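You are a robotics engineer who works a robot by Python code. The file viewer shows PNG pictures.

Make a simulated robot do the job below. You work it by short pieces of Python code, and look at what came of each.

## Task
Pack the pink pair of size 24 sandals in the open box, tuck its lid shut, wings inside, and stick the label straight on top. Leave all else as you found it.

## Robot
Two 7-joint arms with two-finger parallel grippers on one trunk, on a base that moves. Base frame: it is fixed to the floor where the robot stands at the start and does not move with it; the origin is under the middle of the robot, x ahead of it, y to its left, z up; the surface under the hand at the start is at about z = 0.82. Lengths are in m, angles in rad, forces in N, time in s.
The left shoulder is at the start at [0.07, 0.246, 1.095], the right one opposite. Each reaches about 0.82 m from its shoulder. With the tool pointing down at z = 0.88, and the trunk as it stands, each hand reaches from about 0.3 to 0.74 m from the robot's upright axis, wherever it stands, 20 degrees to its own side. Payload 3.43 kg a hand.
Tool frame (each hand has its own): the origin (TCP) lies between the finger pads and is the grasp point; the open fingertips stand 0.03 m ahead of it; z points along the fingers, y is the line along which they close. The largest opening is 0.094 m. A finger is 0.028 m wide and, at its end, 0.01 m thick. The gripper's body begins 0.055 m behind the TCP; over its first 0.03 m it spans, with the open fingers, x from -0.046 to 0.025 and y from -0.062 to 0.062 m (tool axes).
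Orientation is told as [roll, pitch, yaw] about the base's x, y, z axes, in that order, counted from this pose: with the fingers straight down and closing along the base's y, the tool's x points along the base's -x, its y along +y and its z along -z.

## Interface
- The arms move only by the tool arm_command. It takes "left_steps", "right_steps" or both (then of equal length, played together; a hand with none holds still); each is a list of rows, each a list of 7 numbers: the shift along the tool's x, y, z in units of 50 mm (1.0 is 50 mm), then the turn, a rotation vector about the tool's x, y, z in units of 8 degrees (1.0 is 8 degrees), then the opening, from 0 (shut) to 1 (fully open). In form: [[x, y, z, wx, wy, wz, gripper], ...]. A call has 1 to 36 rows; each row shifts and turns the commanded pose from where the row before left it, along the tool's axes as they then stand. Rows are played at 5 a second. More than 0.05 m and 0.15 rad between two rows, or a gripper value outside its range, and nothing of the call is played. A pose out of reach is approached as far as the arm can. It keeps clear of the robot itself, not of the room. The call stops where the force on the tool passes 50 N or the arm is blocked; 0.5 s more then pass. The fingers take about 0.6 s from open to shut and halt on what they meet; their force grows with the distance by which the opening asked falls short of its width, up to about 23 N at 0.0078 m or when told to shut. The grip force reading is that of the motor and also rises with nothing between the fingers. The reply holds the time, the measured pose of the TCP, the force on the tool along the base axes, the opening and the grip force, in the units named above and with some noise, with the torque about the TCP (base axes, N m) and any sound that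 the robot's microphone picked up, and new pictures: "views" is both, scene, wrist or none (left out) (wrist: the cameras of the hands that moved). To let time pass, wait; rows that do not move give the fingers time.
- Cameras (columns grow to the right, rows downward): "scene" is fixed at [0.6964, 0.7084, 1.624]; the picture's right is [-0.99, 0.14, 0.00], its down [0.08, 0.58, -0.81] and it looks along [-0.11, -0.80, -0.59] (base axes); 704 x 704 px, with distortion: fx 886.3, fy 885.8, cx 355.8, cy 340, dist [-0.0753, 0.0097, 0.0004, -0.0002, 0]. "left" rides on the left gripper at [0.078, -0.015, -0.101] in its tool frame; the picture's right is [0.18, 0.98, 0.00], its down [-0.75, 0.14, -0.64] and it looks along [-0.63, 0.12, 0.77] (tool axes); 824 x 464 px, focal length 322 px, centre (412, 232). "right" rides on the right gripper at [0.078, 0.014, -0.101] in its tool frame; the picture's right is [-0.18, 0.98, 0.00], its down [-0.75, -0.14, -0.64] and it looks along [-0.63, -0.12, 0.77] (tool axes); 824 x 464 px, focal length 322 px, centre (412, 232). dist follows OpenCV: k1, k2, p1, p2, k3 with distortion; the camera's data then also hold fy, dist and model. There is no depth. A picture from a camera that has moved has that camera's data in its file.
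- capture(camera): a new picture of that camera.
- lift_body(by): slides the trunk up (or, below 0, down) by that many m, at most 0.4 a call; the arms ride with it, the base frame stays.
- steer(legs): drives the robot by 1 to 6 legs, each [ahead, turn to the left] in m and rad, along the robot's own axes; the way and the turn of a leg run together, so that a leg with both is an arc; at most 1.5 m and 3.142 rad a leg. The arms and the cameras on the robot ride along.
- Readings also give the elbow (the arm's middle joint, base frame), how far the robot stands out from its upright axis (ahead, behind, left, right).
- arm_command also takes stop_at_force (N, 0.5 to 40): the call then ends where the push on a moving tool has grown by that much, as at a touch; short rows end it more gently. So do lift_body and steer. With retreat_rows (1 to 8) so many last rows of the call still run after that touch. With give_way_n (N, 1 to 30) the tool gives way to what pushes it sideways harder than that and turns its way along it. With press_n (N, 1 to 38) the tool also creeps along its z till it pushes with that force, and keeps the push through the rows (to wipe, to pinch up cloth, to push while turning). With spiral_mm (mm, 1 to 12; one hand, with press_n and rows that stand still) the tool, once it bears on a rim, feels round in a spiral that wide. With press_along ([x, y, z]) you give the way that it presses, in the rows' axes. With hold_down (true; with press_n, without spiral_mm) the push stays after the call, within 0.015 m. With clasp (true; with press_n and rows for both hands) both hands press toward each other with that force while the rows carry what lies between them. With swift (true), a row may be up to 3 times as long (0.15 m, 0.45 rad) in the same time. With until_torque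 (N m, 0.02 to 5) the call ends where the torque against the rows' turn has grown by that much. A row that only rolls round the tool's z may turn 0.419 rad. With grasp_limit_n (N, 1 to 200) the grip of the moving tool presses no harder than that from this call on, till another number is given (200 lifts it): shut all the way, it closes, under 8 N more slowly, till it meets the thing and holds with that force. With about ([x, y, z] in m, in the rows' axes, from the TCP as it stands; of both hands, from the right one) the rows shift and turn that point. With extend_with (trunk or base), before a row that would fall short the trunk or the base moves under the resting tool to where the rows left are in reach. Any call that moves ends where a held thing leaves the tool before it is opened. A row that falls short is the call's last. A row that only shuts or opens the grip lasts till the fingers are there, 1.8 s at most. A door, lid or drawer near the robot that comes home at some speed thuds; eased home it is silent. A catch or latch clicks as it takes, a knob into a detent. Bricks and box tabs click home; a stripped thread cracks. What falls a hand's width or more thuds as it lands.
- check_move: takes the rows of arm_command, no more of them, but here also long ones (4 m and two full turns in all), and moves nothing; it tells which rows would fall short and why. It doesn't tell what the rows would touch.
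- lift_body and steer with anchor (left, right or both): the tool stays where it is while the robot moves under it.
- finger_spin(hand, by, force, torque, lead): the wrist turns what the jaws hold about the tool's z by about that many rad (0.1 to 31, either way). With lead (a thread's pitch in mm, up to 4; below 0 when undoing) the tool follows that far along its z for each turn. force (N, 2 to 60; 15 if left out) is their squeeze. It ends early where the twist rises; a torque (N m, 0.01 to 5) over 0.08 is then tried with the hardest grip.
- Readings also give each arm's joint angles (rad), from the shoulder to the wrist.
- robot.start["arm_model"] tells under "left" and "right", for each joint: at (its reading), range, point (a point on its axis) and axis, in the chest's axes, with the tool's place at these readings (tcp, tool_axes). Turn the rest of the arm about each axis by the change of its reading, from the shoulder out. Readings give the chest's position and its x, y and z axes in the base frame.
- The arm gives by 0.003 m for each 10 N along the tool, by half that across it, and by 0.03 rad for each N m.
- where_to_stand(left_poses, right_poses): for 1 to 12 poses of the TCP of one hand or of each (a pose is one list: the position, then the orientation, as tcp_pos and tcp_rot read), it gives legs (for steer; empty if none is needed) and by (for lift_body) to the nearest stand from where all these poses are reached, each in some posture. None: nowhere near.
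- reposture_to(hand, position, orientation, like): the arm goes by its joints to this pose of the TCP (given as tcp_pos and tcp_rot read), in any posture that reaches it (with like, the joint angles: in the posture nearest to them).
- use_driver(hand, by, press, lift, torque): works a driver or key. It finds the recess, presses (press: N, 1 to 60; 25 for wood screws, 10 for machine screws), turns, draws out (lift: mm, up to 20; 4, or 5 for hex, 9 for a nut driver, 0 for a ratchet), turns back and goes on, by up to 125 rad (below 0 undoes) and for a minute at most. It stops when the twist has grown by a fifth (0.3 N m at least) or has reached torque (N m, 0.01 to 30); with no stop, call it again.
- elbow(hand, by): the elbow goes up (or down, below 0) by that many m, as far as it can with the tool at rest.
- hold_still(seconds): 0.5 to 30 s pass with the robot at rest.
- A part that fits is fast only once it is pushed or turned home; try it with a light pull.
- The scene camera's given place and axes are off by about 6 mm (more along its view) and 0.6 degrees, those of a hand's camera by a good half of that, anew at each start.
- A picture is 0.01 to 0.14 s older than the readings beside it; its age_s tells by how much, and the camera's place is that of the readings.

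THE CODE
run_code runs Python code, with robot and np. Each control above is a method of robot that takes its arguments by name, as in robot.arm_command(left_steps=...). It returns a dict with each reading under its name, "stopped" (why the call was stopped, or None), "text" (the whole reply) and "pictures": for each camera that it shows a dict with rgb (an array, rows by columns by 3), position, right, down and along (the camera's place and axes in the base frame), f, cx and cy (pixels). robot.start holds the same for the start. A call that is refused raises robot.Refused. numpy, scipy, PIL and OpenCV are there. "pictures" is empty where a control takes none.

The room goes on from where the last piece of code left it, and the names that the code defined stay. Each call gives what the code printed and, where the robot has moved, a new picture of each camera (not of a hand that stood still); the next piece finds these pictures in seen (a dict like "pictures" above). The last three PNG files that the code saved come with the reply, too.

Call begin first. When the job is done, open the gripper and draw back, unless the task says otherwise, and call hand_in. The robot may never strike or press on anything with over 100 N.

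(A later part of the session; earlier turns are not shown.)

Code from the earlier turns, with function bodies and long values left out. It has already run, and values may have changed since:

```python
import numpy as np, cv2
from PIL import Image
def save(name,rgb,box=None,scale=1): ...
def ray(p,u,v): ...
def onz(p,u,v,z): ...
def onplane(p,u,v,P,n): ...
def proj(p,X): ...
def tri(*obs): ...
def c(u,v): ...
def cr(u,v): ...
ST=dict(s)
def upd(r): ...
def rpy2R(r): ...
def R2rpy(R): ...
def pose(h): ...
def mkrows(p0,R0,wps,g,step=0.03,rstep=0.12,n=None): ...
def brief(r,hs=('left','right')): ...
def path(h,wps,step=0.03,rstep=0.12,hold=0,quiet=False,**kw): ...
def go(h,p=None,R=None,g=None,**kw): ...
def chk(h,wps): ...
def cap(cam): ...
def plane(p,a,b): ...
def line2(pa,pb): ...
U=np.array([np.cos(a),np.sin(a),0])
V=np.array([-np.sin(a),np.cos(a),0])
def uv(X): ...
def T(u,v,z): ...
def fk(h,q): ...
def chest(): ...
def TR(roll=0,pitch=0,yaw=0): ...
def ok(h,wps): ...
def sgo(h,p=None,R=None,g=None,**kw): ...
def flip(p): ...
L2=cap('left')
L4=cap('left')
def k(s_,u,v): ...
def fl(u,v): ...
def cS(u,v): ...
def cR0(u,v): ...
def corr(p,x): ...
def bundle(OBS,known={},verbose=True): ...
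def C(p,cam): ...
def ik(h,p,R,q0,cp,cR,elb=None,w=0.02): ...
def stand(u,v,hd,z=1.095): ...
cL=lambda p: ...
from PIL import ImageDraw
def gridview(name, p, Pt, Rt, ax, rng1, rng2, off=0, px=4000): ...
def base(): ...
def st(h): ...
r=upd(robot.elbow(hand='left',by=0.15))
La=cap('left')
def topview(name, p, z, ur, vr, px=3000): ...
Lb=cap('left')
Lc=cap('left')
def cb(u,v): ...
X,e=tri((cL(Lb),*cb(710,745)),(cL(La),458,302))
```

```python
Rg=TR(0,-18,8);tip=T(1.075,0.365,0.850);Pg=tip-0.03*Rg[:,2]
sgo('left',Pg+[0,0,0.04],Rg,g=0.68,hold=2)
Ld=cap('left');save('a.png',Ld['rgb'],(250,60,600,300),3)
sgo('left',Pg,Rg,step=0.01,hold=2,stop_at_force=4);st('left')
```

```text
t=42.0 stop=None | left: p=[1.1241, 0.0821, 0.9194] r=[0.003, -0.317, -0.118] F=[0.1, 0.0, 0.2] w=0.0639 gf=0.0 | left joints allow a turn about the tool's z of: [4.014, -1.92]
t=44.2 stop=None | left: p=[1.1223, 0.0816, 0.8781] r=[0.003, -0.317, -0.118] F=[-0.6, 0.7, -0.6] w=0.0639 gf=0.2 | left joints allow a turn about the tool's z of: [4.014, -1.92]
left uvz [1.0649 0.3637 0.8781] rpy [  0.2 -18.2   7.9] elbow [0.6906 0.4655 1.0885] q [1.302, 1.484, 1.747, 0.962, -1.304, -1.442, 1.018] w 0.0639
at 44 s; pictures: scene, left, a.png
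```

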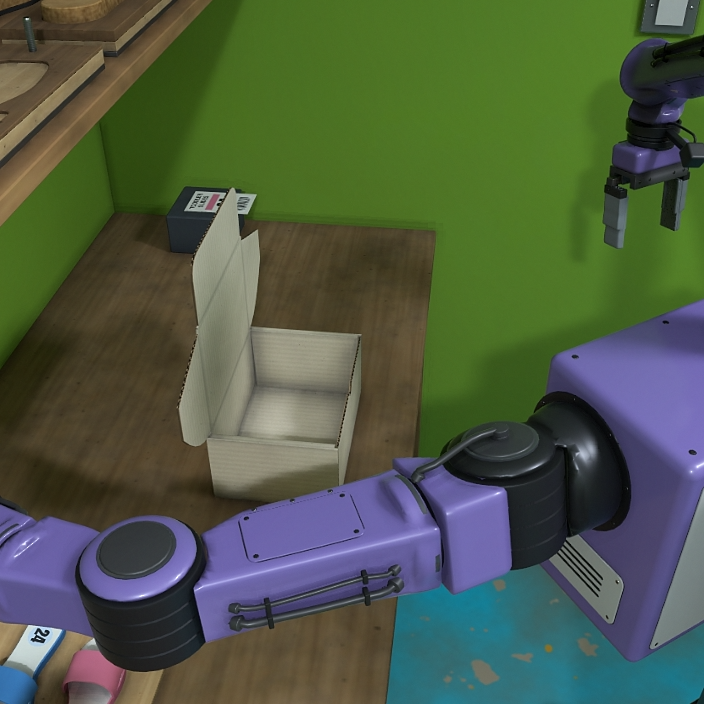

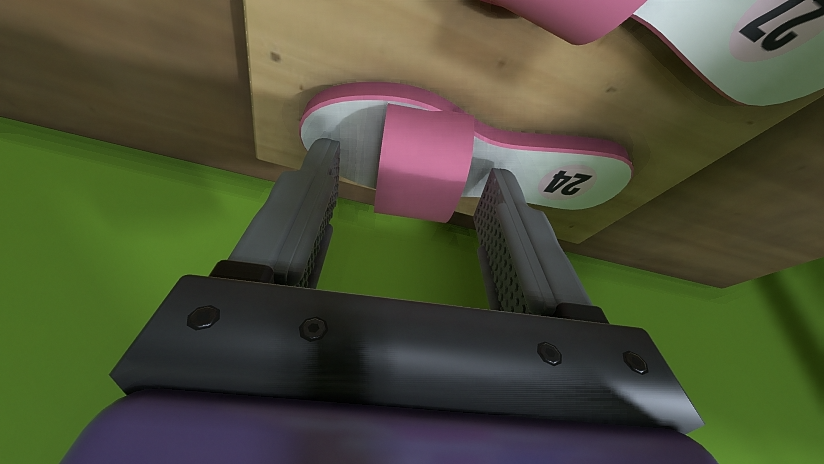

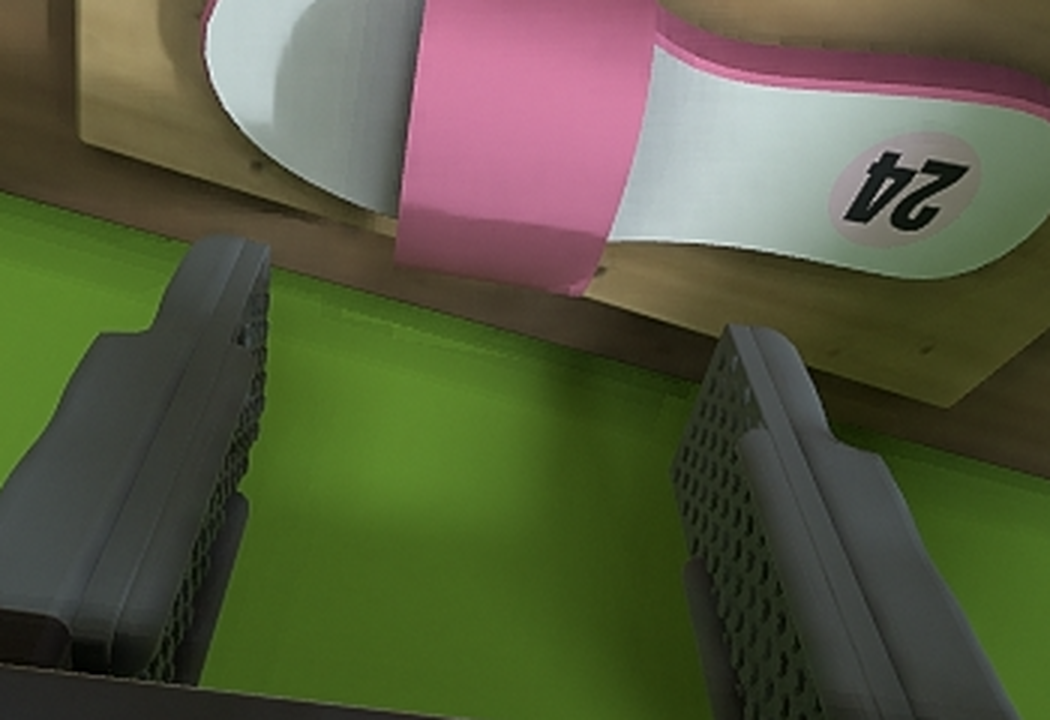

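```python
sgo('left',Pg+V*0.001,Rg,g=0.68)
go('left',None,None,g=0.0,hold=5,grasp_limit_n=12)
sgo('left',Pg+[0,0,0.03],Rg,step=0.01,hold=2);st('left')
```

```text
t=45.0 stop=None | left: p=[1.1244, 0.0815, 0.8785] r=[-0.004, -0.31, -0.115] F=[-0.4, -0.3, -0.5] w=0.0639 gf=0.1 | left joints allow a turn about the tool's z of: [4.014, -1.92]
t=47.8 stop=None | left: p=[1.1241, 0.0818, 0.8784] r=[-0.004, -0.311, -0.116] F=[1.0, 0.3, 1.5] w=0.0336 gf=10.9 | left joints allow a turn about the tool's z of: [4.014, -1.92]
t=49.1 stop=None | left: p=[1.1227, 0.0809, 0.9072] r=[0.004, -0.319, -0.12] F=[0.0, -0.7, -0.8] w=0.0336 gf=11.2 | left joints allow a turn about the tool's z of: [4.014, -1.92]
left uvz [1.0654 0.3631 0.9072] rpy [  0.2 -18.3   7.8] elbow [0.6919 0.4642 1.0932] q [1.372, 1.487, 1.768, 0.965, -1.311, -1.543, 1.044] w 0.0336
at 49 s; pictures: scene, left
```

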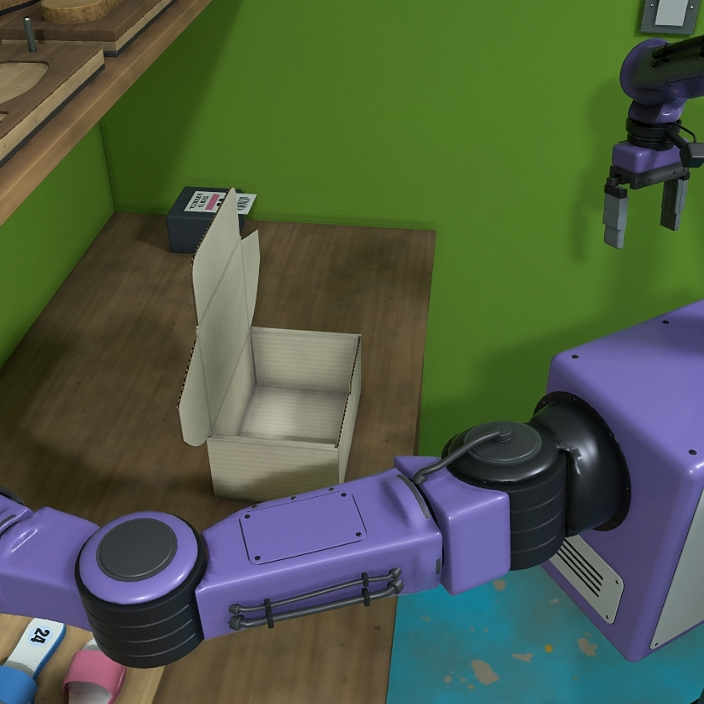

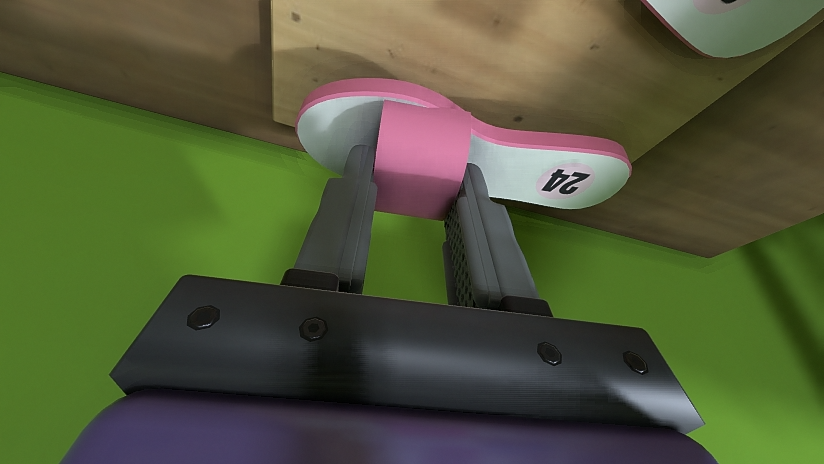

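```python
w=[(T(1.05,0.36,0.96),Rg),(T(0.80,0.30,0.99),TR(0,-8,0)),(T(0.685,0.28,1.0),TR(0,0,-5)),(T(0.675,0.15,1.0),TR(0,-8,0)),(T(0.675,-0.019,1.0),TR(0,-18,3))]
if ok('left',w):
    for x in w:
        r=path('left',[x],step=0.025);st('left')
        if r['stopped']:break
```

```text
t=50.2 stop=None | left: p=[1.1068, 0.0829, 0.9607] r=[-0.006, -0.313, -0.113] F=[-0.1, -0.2, -0.4] w=0.0336 gf=11.3 | left joints allow a turn about the tool's z of: [4.014, -1.745]
left uvz [1.0495 0.361  0.9607] rpy [ -0.3 -17.9   8.2] elbow [0.6813 0.4815 1.1011] q [1.478, 1.541, 1.813, 1.068, -1.288, -1.735, 1.147] w 0.0336
t=53.0 stop=None | left: p=[0.8495, 0.0863, 0.9911] r=[0.001, -0.14, -0.255] F=[-0.3, -0.9, -0.5] w=0.0336 gf=11.5 | left joints allow a turn about the tool's z of: [5.236, -1.745]
left uvz [0.7998 0.299  0.9911] rpy [ 0.1 -8.   0.1] elbow [0.5905 0.5752 1.1275] q [1.339, 2.016, 2.004, 2.114, -0.827, -2.011, 1.74] w 0.0336
t=54.5 stop=None | left: p=[0.7366, 0.0964, 1.0007] r=[-0.001, -0.001, -0.346] F=[-0.7, -0.1, 0.4] w=0.0336 gf=10.8 | left joints allow a turn about the tool's z of: [5.585, -1.571]
left uvz [0.688  0.2802 1.0007] rpy [-0.1 -0.1 -5.1] elbow [0.572  0.5884 1.1415] q [1.295, 2.114, 2.138, 2.398, -0.527, -2.075, 1.909] w 0.0336
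t=56.3 stop=None | left: p=[0.6894, -0.0252, 0.9997] r=[0.004, -0.133, -0.26] F=[1.2, 0.1, -0.6] w=0.0336 gf=11.0 | left joints allow a turn about the tool's z of: [5.585, -0.349]
left uvz [0.6732 0.1506 0.9997] rpy [ 0.2 -7.6 -0.2] elbow [0.6853 0.4729 1.0976] q [1.187, 1.497, 2.274, 2.316, -0.627, -2.356, 2.623] w 0.0336
t=58.3 stop=None | left: p=[0.6469, -0.1897, 0.9989] r=[0.003, -0.318, -0.204] F=[0.6, -0.4, -1.3] w=0.0336 gf=11.2 | left joints allow a turn about the tool's z of: [6.109, -1.571]
left uvz [ 0.6739 -0.0193  0.9989] rpy [  0.2 -18.2   3. ] elbow [0.7131 0.2922 1.1198] q [1.681, 0.878, 1.677, 1.871, -0.857, -2.367, 2.831] w 0.0336
at 58 s; pictures: scene, left
```

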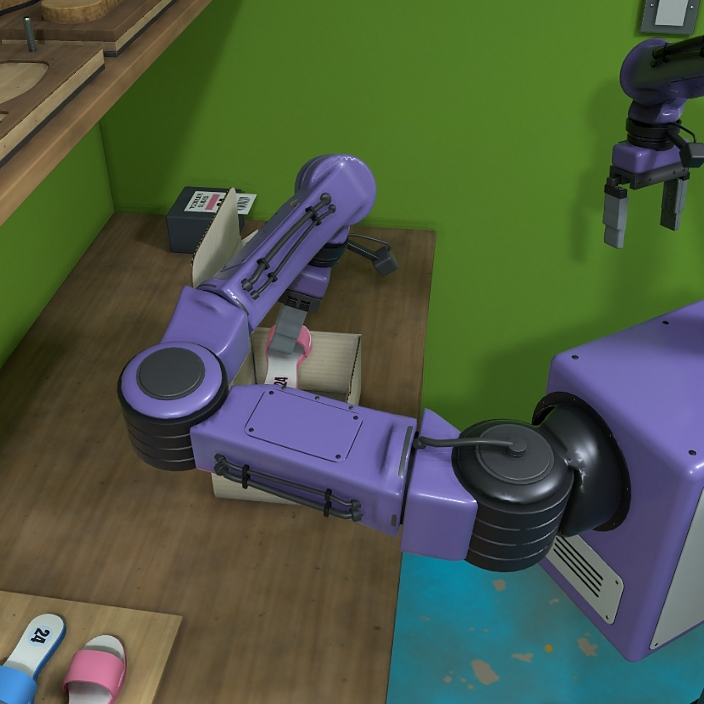

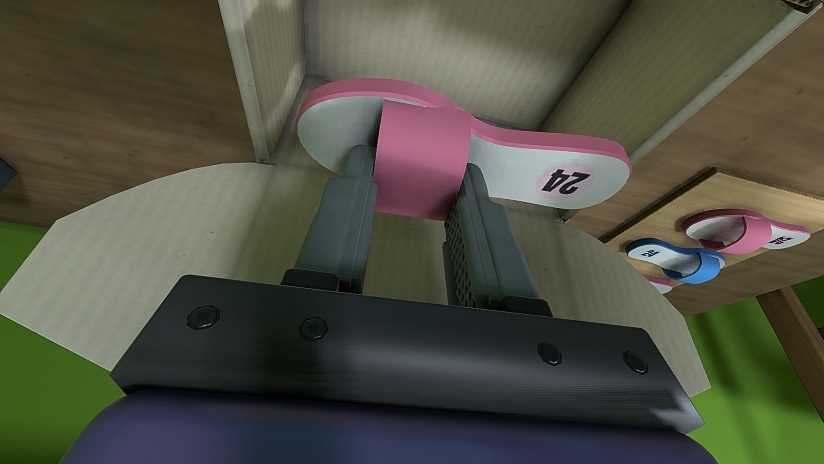

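```python
r=upd(robot.elbow(hand='left',by=0.13));st('left')
Rp=TR(0,-18,3)
sgo('left',T(0.70,-0.019,0.95),Rp,step=0.02);st('left')
sgo('left',T(0.706,-0.019,0.89),Rp,step=0.015,hold=2,stop_at_force=4);st('left')
Le=cap('left');topview('a.png',cL(Le),0.851,(0.62,0.80),(-0.13,0.13))
```

```text
left uvz [ 0.6738 -0.0197  0.9989] rpy [  0.2 -18.2   3. ] elbow [0.6663 0.2989 1.2543] q [2.384, 0.712, 0.843, 1.871, -0.826, -1.695, 2.447] w 0.0336
t=61.4 stop=None | left: p=[0.6725, -0.1961, 0.9509] r=[-0.005, -0.318, -0.198] F=[-0.7, 0.1, -0.2] w=0.0336 gf=11.0 | left joints allow a turn about the tool's z of: [5.934, -1.745]
left uvz [ 0.7002 -0.019   0.9509] rpy [ -0.3 -18.2   3.4] elbow [0.6789 0.2995 1.2313] q [2.295, 0.742, 0.791, 1.854, -0.972, -1.574, 2.391] w 0.0336
t=64.4 stop=None | left: p=[0.6786, -0.1967, 0.8897] r=[-0.005, -0.308, -0.208] F=[0.1, 0.4, -1.4] w=0.0336 gf=11.5 | left joints allow a turn about the tool's z of: [5.585, -1.745]
left uvz [ 0.7063 -0.0181  0.8897] rpy [ -0.3 -17.6   2.8] elbow [0.6853 0.2815 1.21  ] q [2.169, 0.737, 0.763, 1.841, -1.119, -1.443, 2.382] w 0.0336
at 64 s; pictures: scene, left, a.png
```

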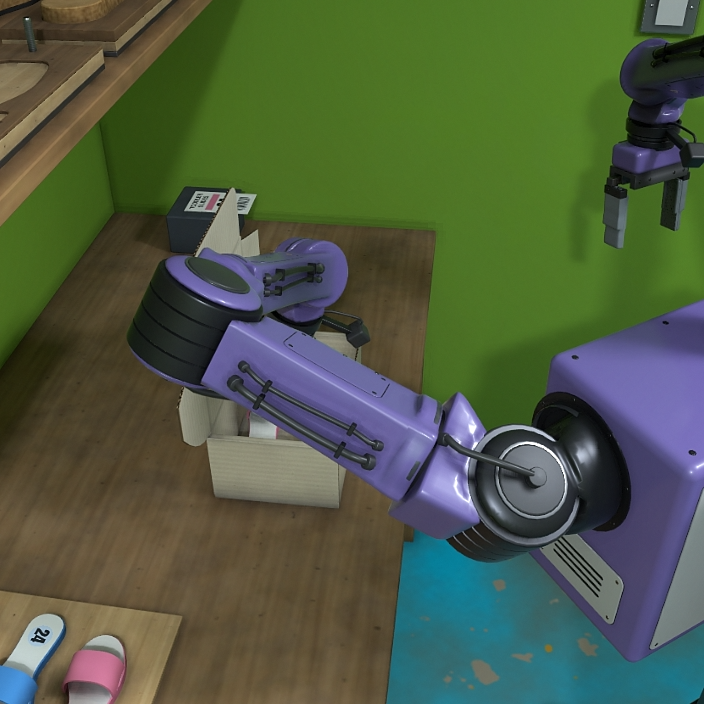

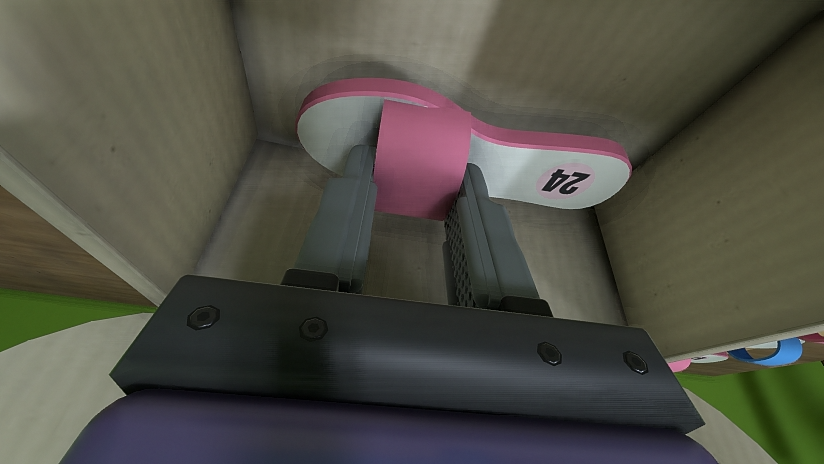

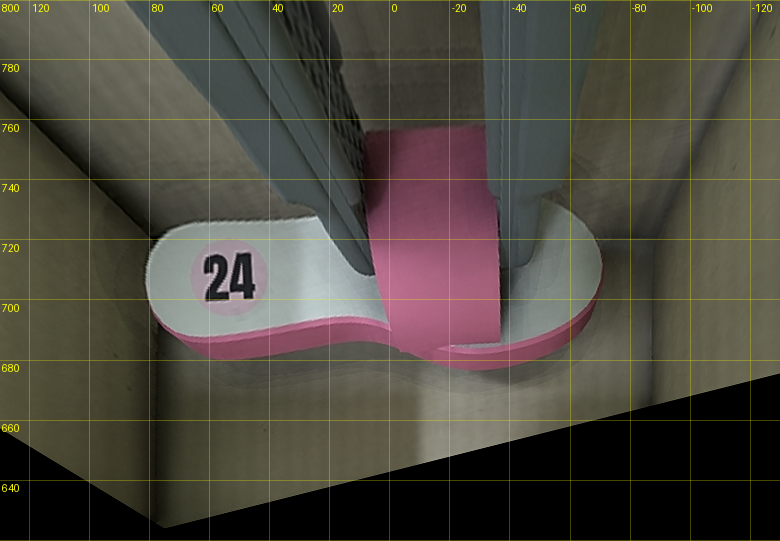

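```python
r=sgo('left',T(0.707,-0.019,0.868),Rp,step=0.003,stop_at_force=3);st('left')
p,_=pose('left')
if r['stopped'] or p[2]<0.874:
    go('left',None,None,g=0.56,hold=3)
    sgo('left',T(0.70,-0.019,0.92),Rp,step=0.012)
    sgo('left',T(0.675,-0.0,0.99),TR(0,-8,0),step=0.02,hold=2);st('left')
```

```text
t=66.6 stop=stopped in row 8 (left hand): the force on the tool changed by as much as was asked; the commanded pose now lies on the row's line, as far along as the tool got | left: p=[0.6788, -0.1992, 0.8731] r=[0.004, -0.316, -0.21] F=[0.3, 0.2, 0.3] w=0.0336 gf=11.6 | left joints allow a turn about the tool's z of: [5.585, -1.571] | stopped in row 8 (left hand): the force on the tool changed by as much as was asked; the commanded pose now lies on the row's line, as far along as the tool got
left uvz [ 0.7071 -0.0204  0.8731] rpy [  0.2 -18.1   2.7] elbow [0.691  0.2775 1.1988] q [2.131, 0.719, 0.756, 1.827, -1.154, -1.419, 2.391] w 0.0336
t=67.7 stop=None | left: p=[0.6789, -0.1993, 0.8729] r=[0.004, -0.316, -0.21] F=[0.0, 0.5, -0.6] w=0.0529 gf=0.1 | left joints allow a turn about the tool's z of: [5.585, -1.571]
t=69.0 stop=None | left: p=[0.6722, -0.1949, 0.919] r=[0.004, -0.315, -0.202] F=[-0.4, -0.1, -0.7] w=0.0529 gf=0.1 | left joints allow a turn about the tool's z of: [5.585, -1.571]
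t=70.4 stop=None | left: p=[0.6525, -0.1726, 0.991] r=[-0.001, -0.138, -0.257] F=[-0.3, 0.1, 0.6] w=0.0529 gf=0.1 | left joints allow a turn about the tool's z of: [6.109, -1.92]
left uvz [ 0.6749 -0.0014  0.991 ] rpy [-0.1 -7.9 -0. ] elbow [0.6818 0.3293 1.2378] q [2.388, 0.838, 0.834, 1.888, -0.735, -1.662, 2.281] w 0.0529
at 70 s; pictures: scene, left
```

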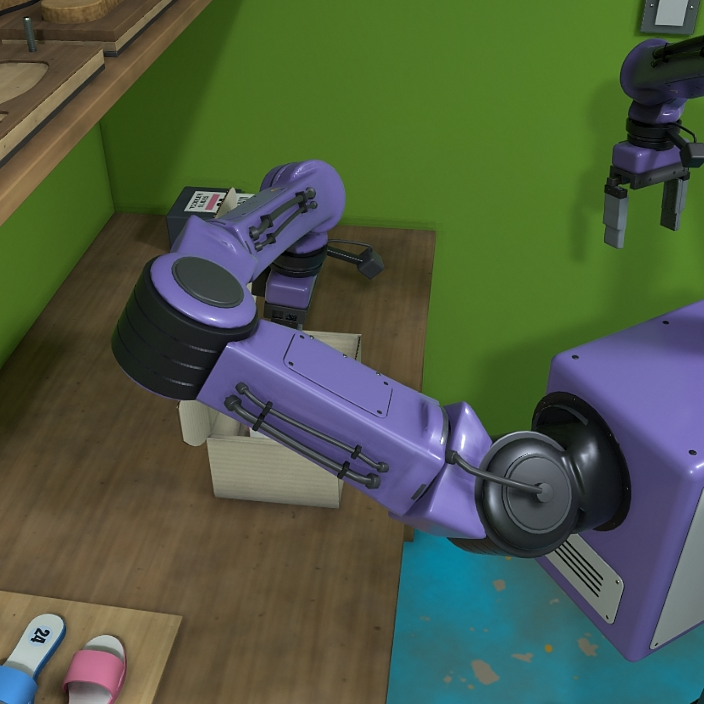

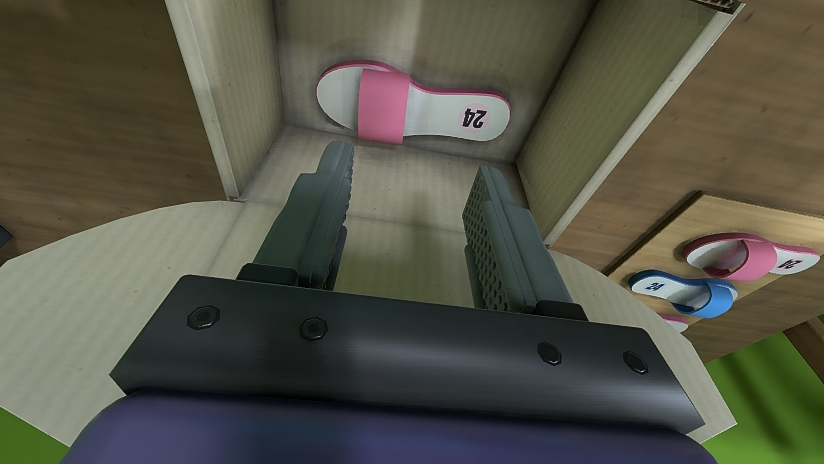

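```python
Lf=cap('left')
w=[(T(0.675,0.15,1.0),TR(0,-4,0),0.68),(T(0.685,0.28,1.0),TR(0,0,-5)),(T(0.76,0.34,0.97),TR(0,0,0)),(T(0.79,0.394,0.93),TR(0,0,2))]
if ok('left',w):
    for x in w:
        r=path('left',[x],step=0.025,quiet=True);st('left')
        if r['stopped']:print(r['stopped']);break
go('left',hold=2,quiet=True)
Lg=cap('left');topview('a.png',cL(Lg),0.840,(0.76,0.90),(0.30,0.52))
```

```text
left uvz [0.6752 0.1501 1.0005] rpy [-0.3 -4.  -0.1] elbow [0.6818 0.4796 1.1237] q [2.766, 1.501, 0.674, 2.283, -0.628, -2.187, 2.473] w 0.0639
left uvz [0.6835 0.281  1.    ] rpy [ 0.1 -0.2 -4.6] elbow [0.6009 0.5677 1.0357] q [2.185, 2.028, 1.431, 2.417, -0.194, -2.796, 2.546] w 0.0639
left uvz [0.7612 0.3411 0.9702] rpy [-0.1  0.2 -0.3] elbow [0.5728 0.5878 1.0314] q [2.042, 2.131, 1.478, 2.187, -0.539, -2.588, 2.063] w 0.0639
left uvz [0.7888 0.3929 0.929 ] rpy [ 0.  -0.1  1.9] elbow [0.5427 0.5973 1.0137] q [2.07, 2.257, 1.396, 2.089, -0.784, -2.463, 1.77] w 0.0639
at 78 s; pictures: scene, left, a.png
```

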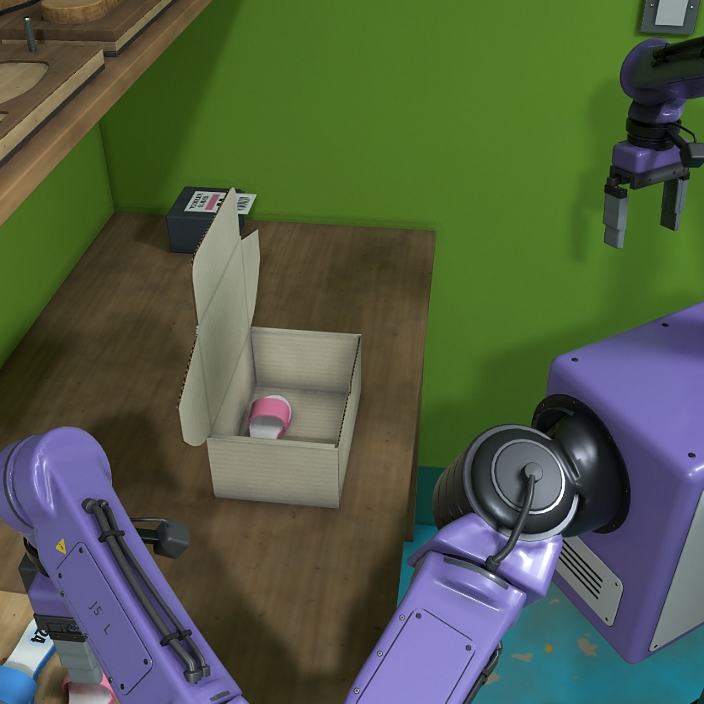

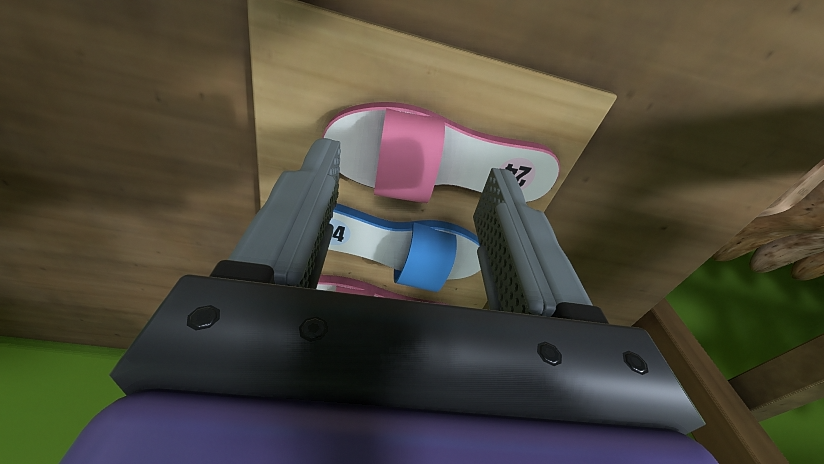

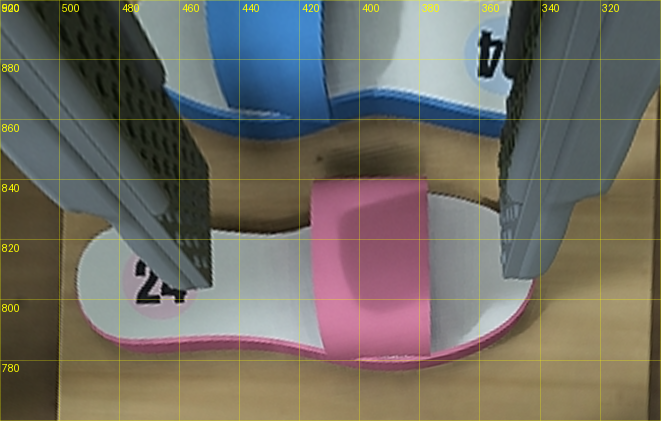

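```python
upd(robot.elbow(hand='left',by=0.1))
Rg=TR(0,0,0.5);Pg=T(0.808,0.394,0.878)
sgo('left',Pg+[0,0,0.035],Rg,step=0.015)
r=sgo('left',Pg,Rg,step=0.01,stop_at_force=4);st('left')
if not r['stopped']:
    go('left',None,None,g=0.0,hold=5,grasp_limit_n=12)
    sgo('left',Pg+[0,0,0.04],Rg,step=0.01,hold=2);st('left')
```

```text
t=79.9 stop=None | left: p=[0.8813, 0.1765, 0.9119] r=[0.001, 0.001, -0.248] F=[0.1, -0.5, 0.4] w=0.0639 gf=0.1 | left joints allow a turn about the tool's z of: [4.887, -2.443]
t=81.7 stop=None | left: p=[0.8829, 0.1761, 0.8787] r=[0.001, 0.001, -0.248] F=[-1.0, 0.2, 0.4] w=0.0639 gf=0.1 | left joints allow a turn about the tool's z of: [4.887, -1.745]
left uvz [0.8093 0.3944 0.8787] rpy [0.1 0.1 0.5] elbow [0.5506 0.6061 1.1017] q [1.546, 2.183, 1.496, 2.007, -1.044, -1.784, 1.339] w 0.0639
t=84.3 stop=None | left: p=[0.8825, 0.1761, 0.8788] r=[0.0, 0.001, -0.248] F=[0.6, -0.8, 0.5] w=0.0337 gf=10.3 | left joints allow a turn about the tool's z of: [4.887, -1.745]
t=85.6 stop=None | left: p=[0.8801, 0.1757, 0.9165] r=[0.0, 0.001, -0.248] F=[0.4, -0.4, 0.2] w=0.0337 gf=10.6 | left joints allow a turn about the tool's z of: [4.887, -2.269]
left uvz [0.8067 0.3933 0.9165] rpy [0.  0.1 0.5] elbow [0.5469 0.6047 1.1088] q [1.508, 2.196, 1.628, 2.019, -0.925, -1.897, 1.393] w 0.0337
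at 86 s; pictures: scene, left
```

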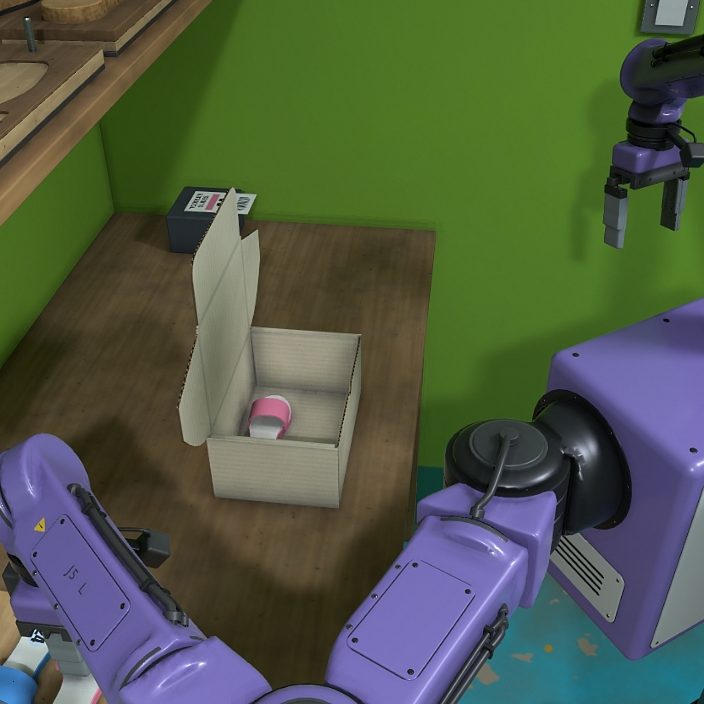

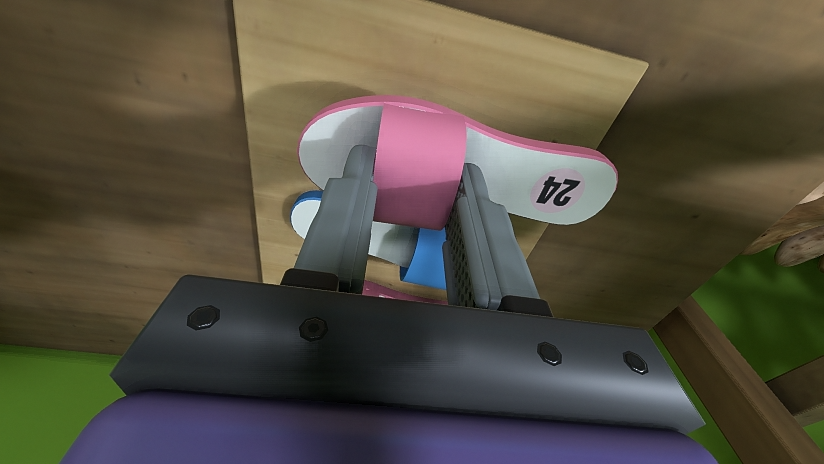

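```python
w=[(T(0.79,0.34,0.98),TR(0,0,0)),(T(0.685,0.29,1.0),TR(0,0,-5)),(T(0.655,0.15,1.0),TR(0,0,-5)),(T(0.648,-0.019,1.0),TR(0,0,0))]
if ok('left',w):
    for x in w:
        r=path('left',[x],step=0.025,quiet=True);st('left')
        if r['stopped']:print(r['stopped']);break
    if not r['stopped']:
        upd(robot.elbow(hand='left',by=0.13));st('left')
        sgo('left',T(0.648,-0.019,0.94),TR(0,0,0),step=0.015,hold=2,stop_at_force=4);st('left')
topview('a.png',cL(cap('left')),0.835,(0.58,0.78),(-0.13,0.13))
topview('b.png',cL(Lf),0.835,(0.58,0.78),(-0.13,0.13))
```

```text
left uvz [0.7907 0.3407 0.98  ] rpy [0.1 0.  0. ] elbow [0.5758 0.5929 1.1262] q [1.398, 2.098, 1.894, 2.072, -0.71, -2.073, 1.646] w 0.0337
left uvz [0.6845 0.2888 1.0004] rpy [ 0.2 -0.2 -4.6] elbow [0.5616 0.5976 1.14  ] q [1.353, 2.149, 2.082, 2.419, -0.536, -2.094, 1.902] w 0.0337
left uvz [0.6547 0.1507 1.0004] rpy [-0.2  0.1 -5.4] elbow [0.6868 0.4703 1.1006] q [1.26, 1.508, 2.206, 2.297, -0.524, -2.297, 2.506] w 0.0337
left uvz [ 0.6464 -0.0199  1.0002] rpy [-0.1  0.1 -0. ] elbow [0.7116 0.2987 1.1102] q [1.627, 0.901, 1.782, 1.805, -0.653, -2.272, 2.69] w 0.0337
left uvz [ 0.6468 -0.0199  0.9998] rpy [-0.1  0.2 -0. ] elbow [0.6736 0.3123 1.2396] q [2.368, 0.77, 0.867, 1.805, -0.557, -1.649, 2.229] w 0.0337
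t=97.0 stop=None | left: p=[0.6231, -0.1828, 0.9404] r=[0.0, -0.005, -0.258] F=[-0.1, -0.1, -0.9] w=0.0337 gf=10.5 | left joints allow a turn about the tool's z of: [6.109, -1.92]
left uvz [ 0.6491 -0.0187  0.9404] rpy [-0.  -0.3 -0.1] elbow [0.6847 0.3052 1.2172] q [2.276, 0.778, 0.827, 1.848, -0.714, -1.504, 2.206] w 0.0337
at 97 s; pictures: scene, left, a.png, b.png
```

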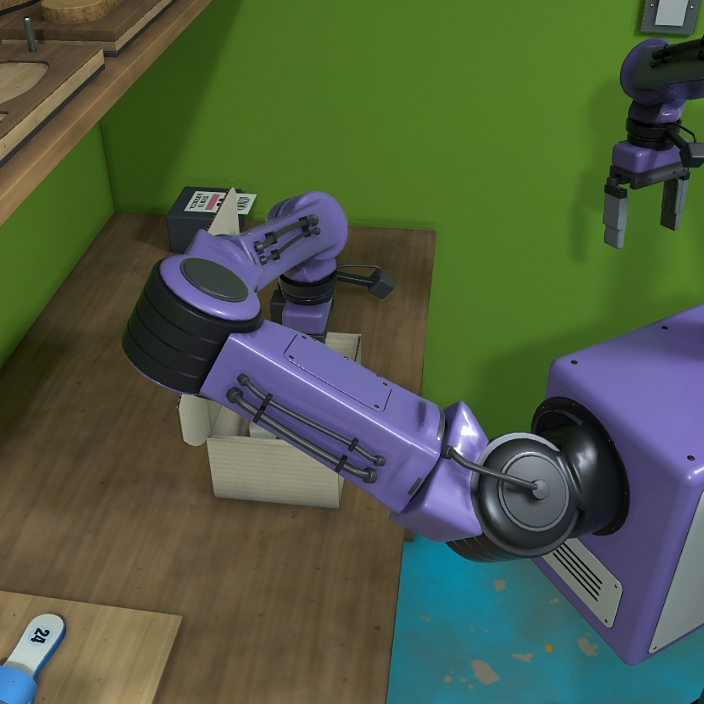

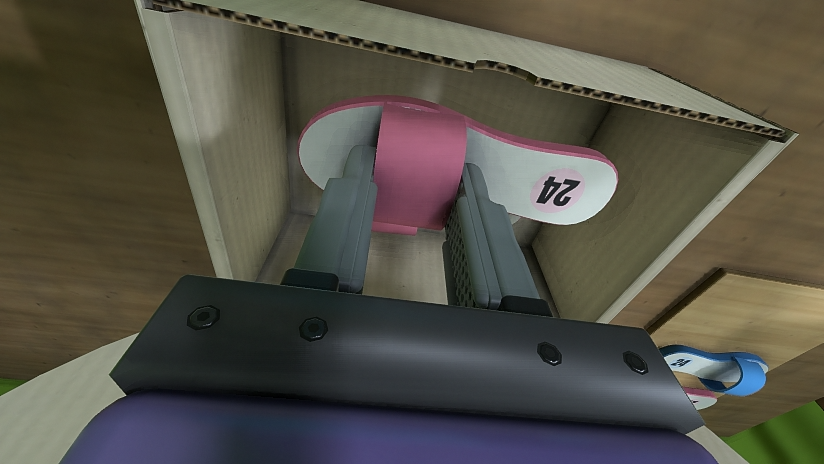

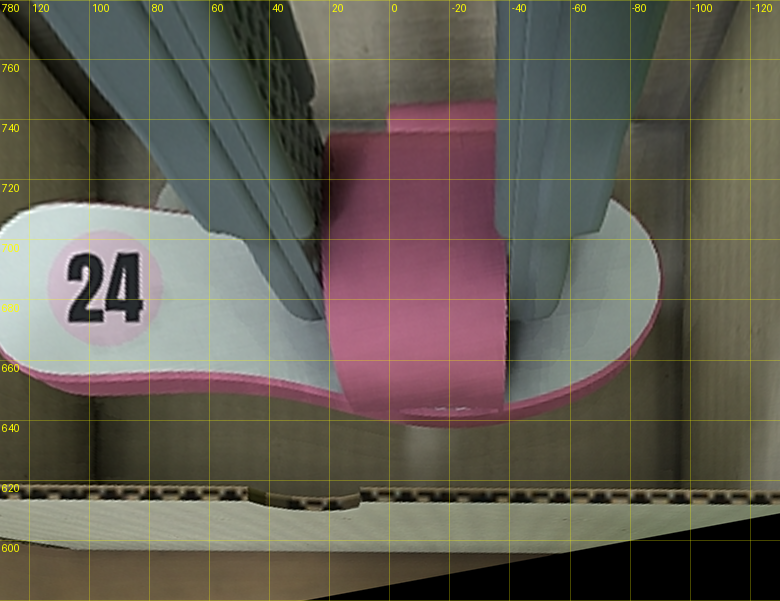

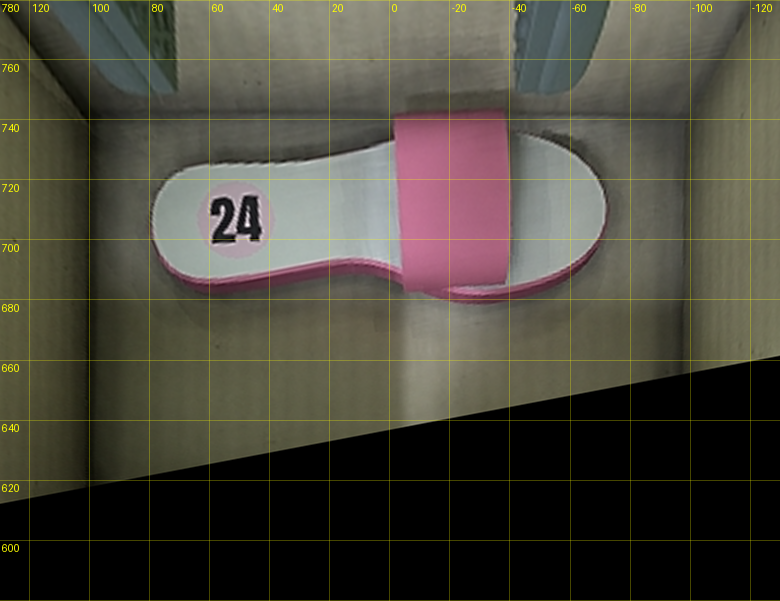

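```python
Rp=TR(0,0,0)
r=sgo('left',T(0.649,-0.019,0.885),Rp,step=0.012,stop_at_force=3);st('left')
if not r['stopped']:
    r=sgo('left',T(0.649,-0.019,0.868),Rp,step=0.003,stop_at_force=3);st('left')
    p,_=pose('left')
    if p[2]<0.876:
        go('left',None,None,g=0.56,hold=3)
        sgo('left',T(0.649,-0.019,0.92),Rp,step=0.012)
        sgo('left',T(0.63,-0.0,1.0),TR(0,0,0),g=1,step=0.02,hold=2);st('left')
        Lh=cap('left');topview('a.png',cL(Lh),0.835,(0.58,0.78),(-0.13,0.13))
```

```text
t=99.7 stop=None | left: p=[0.6235, -0.1825, 0.8848] r=[0.0, 0.005, -0.257] F=[0.6, 0.0, -0.6] w=0.0337 gf=10.6 | left joints allow a turn about the tool's z of: [5.585, -1.92]
left uvz [ 0.6494 -0.0183  0.8848] rpy [-0.   0.3 -0. ] elbow [0.693  0.2922 1.2004] q [2.154, 0.773, 0.81, 1.847, -0.846, -1.377, 2.183] w 0.0337
t=101.5 stop=stopped in row 6 (left hand): the force on the tool changed by as much as was asked; the commanded pose now lies on the row's line, as far along as the tool got | left: p=[0.6234, -0.183, 0.8717] r=[-0.001, -0.001, -0.257] F=[0.0, 0.4, 0.1] w=0.0337 gf=10.4 | left joints allow a turn about the tool's z of: [5.411, -2.094] | stopped in row 6 (left hand): the force on the tool changed by as much as was asked; the commanded pose now lies on the row's line, as far along as the tool got
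left uvz [ 0.6494 -0.0188  0.8717] rpy [-0.1 -0.1 -0. ] elbow [0.6936 0.2847 1.1944] q [2.135, 0.761, 0.794, 1.845, -0.876, -1.34, 2.182] w 0.0337
t=102.7 stop=None | left: p=[0.6235, -0.183, 0.8715] r=[-0.001, -0.001, -0.257] F=[0.3, -0.1, -0.4] w=0.053 gf=0.1 | left joints allow a turn about the tool's z of: [5.411, -2.094]
t=104.1 stop=None | left: p=[0.6228, -0.1829, 0.9215] r=[-0.001, 0.0, -0.257] F=[0.6, -0.5, 1.0] w=0.053 gf=0.0 | left joints allow a turn about the tool's z of: [5.585, -1.92]
t=105.6 stop=None | left: p=[0.6068, -0.1605, 0.9988] r=[0.001, 0.0, -0.256] F=[-0.1, -0.8, -0.5] w=0.0938 gf=0.0 | left joints allow a turn about the tool's z of: [6.109, -1.92]
left uvz [ 0.6277 -0.0013  0.9988] rpy [0.1 0.  0. ] elbow [0.6748 0.3251 1.2428] q [2.436, 0.805, 0.833, 1.916, -0.564, -1.627, 2.272] w 0.0938
at 106 s; pictures: scene, left, a.png
```

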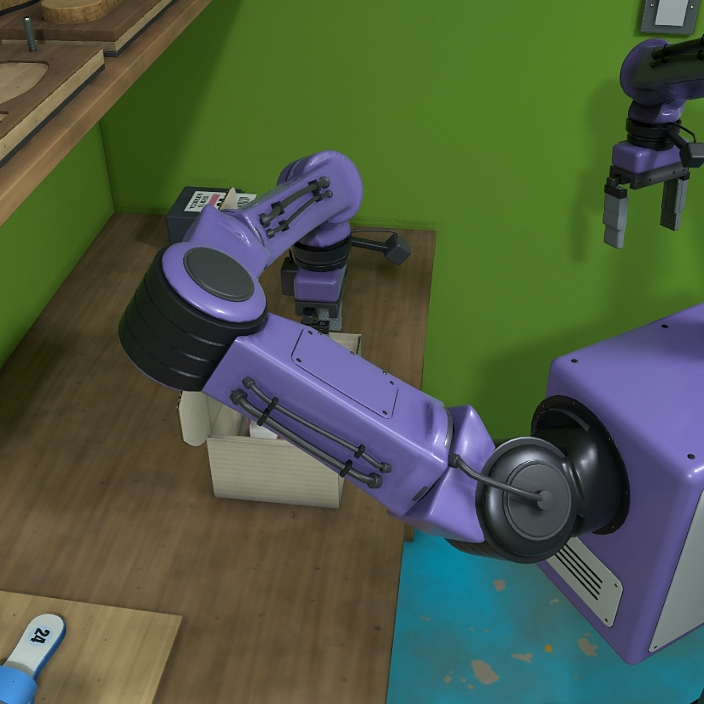

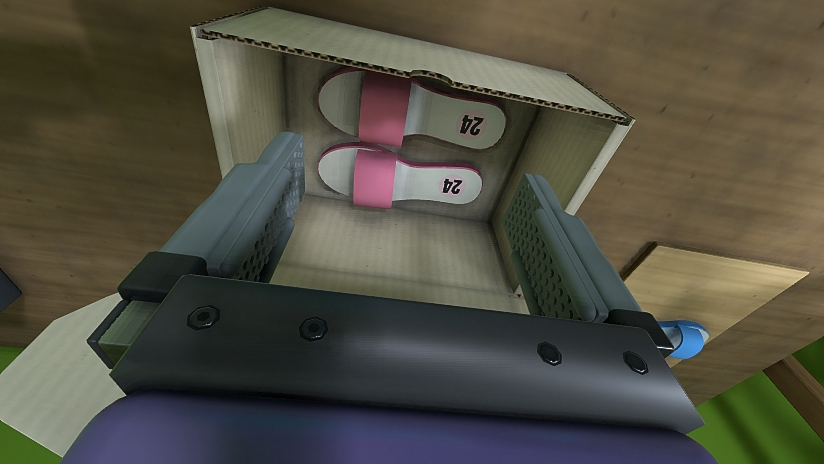

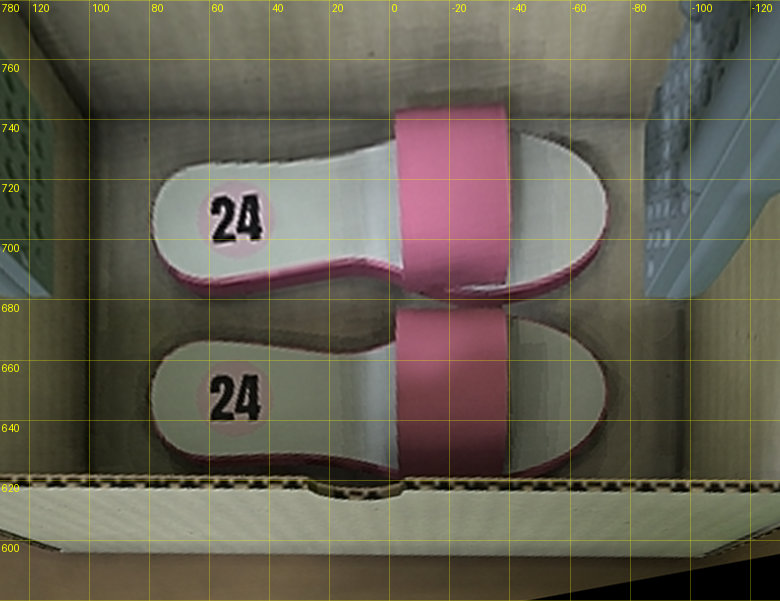

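```python
sgo('left',T(0.50,-0.02,1.05),TR(0,0,-50),step=0.025);st('left');print(ST['stands out'])
b=base();d=np.array([0.14-b[0],0.003-b[1]]);hd=np.degrees(np.arctan2(d[1],d[0]))
r=upd(robot.steer(legs=[[0,np.radians(hd-b[2])],[float(np.linalg.norm(d)),0]]));print(r['stopped'],base())
r=upd(robot.steer(legs=[[0,np.radians(-base()[2])]]));print(r['stopped'],base());st('left');st('right')
def planeview(name,p,O,ex,ey,xr,yr,px=3000):
    Rt=np.array([ex,ey,np.cross(ex,ey)]).T;gridview(name,p,np.array(O),Rt,(0,1),xr,yr,px=px)
planeview('a.png',cL(L4),T(0.7508,0,0.922),-V,np.array([0,0,-1.]),(-0.22,0.22),(-0.26,0.02))
planeview('b.png',cL(L2),T(0.7508,0,0.922),-V,np.array([0,0,-1.]),(-0.22,0.22),(-0.26,0.02))
```

```text
t=107.8 stop=None | left: p=[0.4795, -0.1465, 1.0507] r=[0.003, -0.001, -1.127] F=[-0.1, -0.5, 1.1] w=0.0938 gf=0.0 | left joints allow a turn about the tool's z of: [5.76, -1.92]
left uvz [ 0.501  -0.02    1.0507] rpy [  0.2  -0.1 -49.9] elbow [0.6516 0.2779 1.2646] q [2.375, 0.62, 1.157, 1.963, -0.414, -1.738, 1.777] w 0.0938
[0.493, 0.272, 0.465, 0.32]
None (np.float64(0.13746126954387114), np.float64(0.00566739582058709), np.float64(-100.0061505851908))
None (np.float64(0.1431794909295642), np.float64(0.0019983436017978196), np.float64(-0.655268909506065))
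left uvz [0.5516 0.0969 1.0504] rpy [ 0.3 -0.1  3.8] elbow [0.3971 0.3919 1.267 ] q [2.377, 0.618, 1.152, 1.962, -0.412, -1.735, 1.773] w 0.0938
right uvz [ 0.5614 -0.2573  1.0575] rpy [-0.2  6.5 -0.9] elbow [ 0.2866 -0.1477  1.3586] q [2.958, -0.358, -0.25, 1.925, 0.815, -1.497, 0.073] w 0.0938
at 117 s; pictures: scene, right, left, a.png, b.png
```

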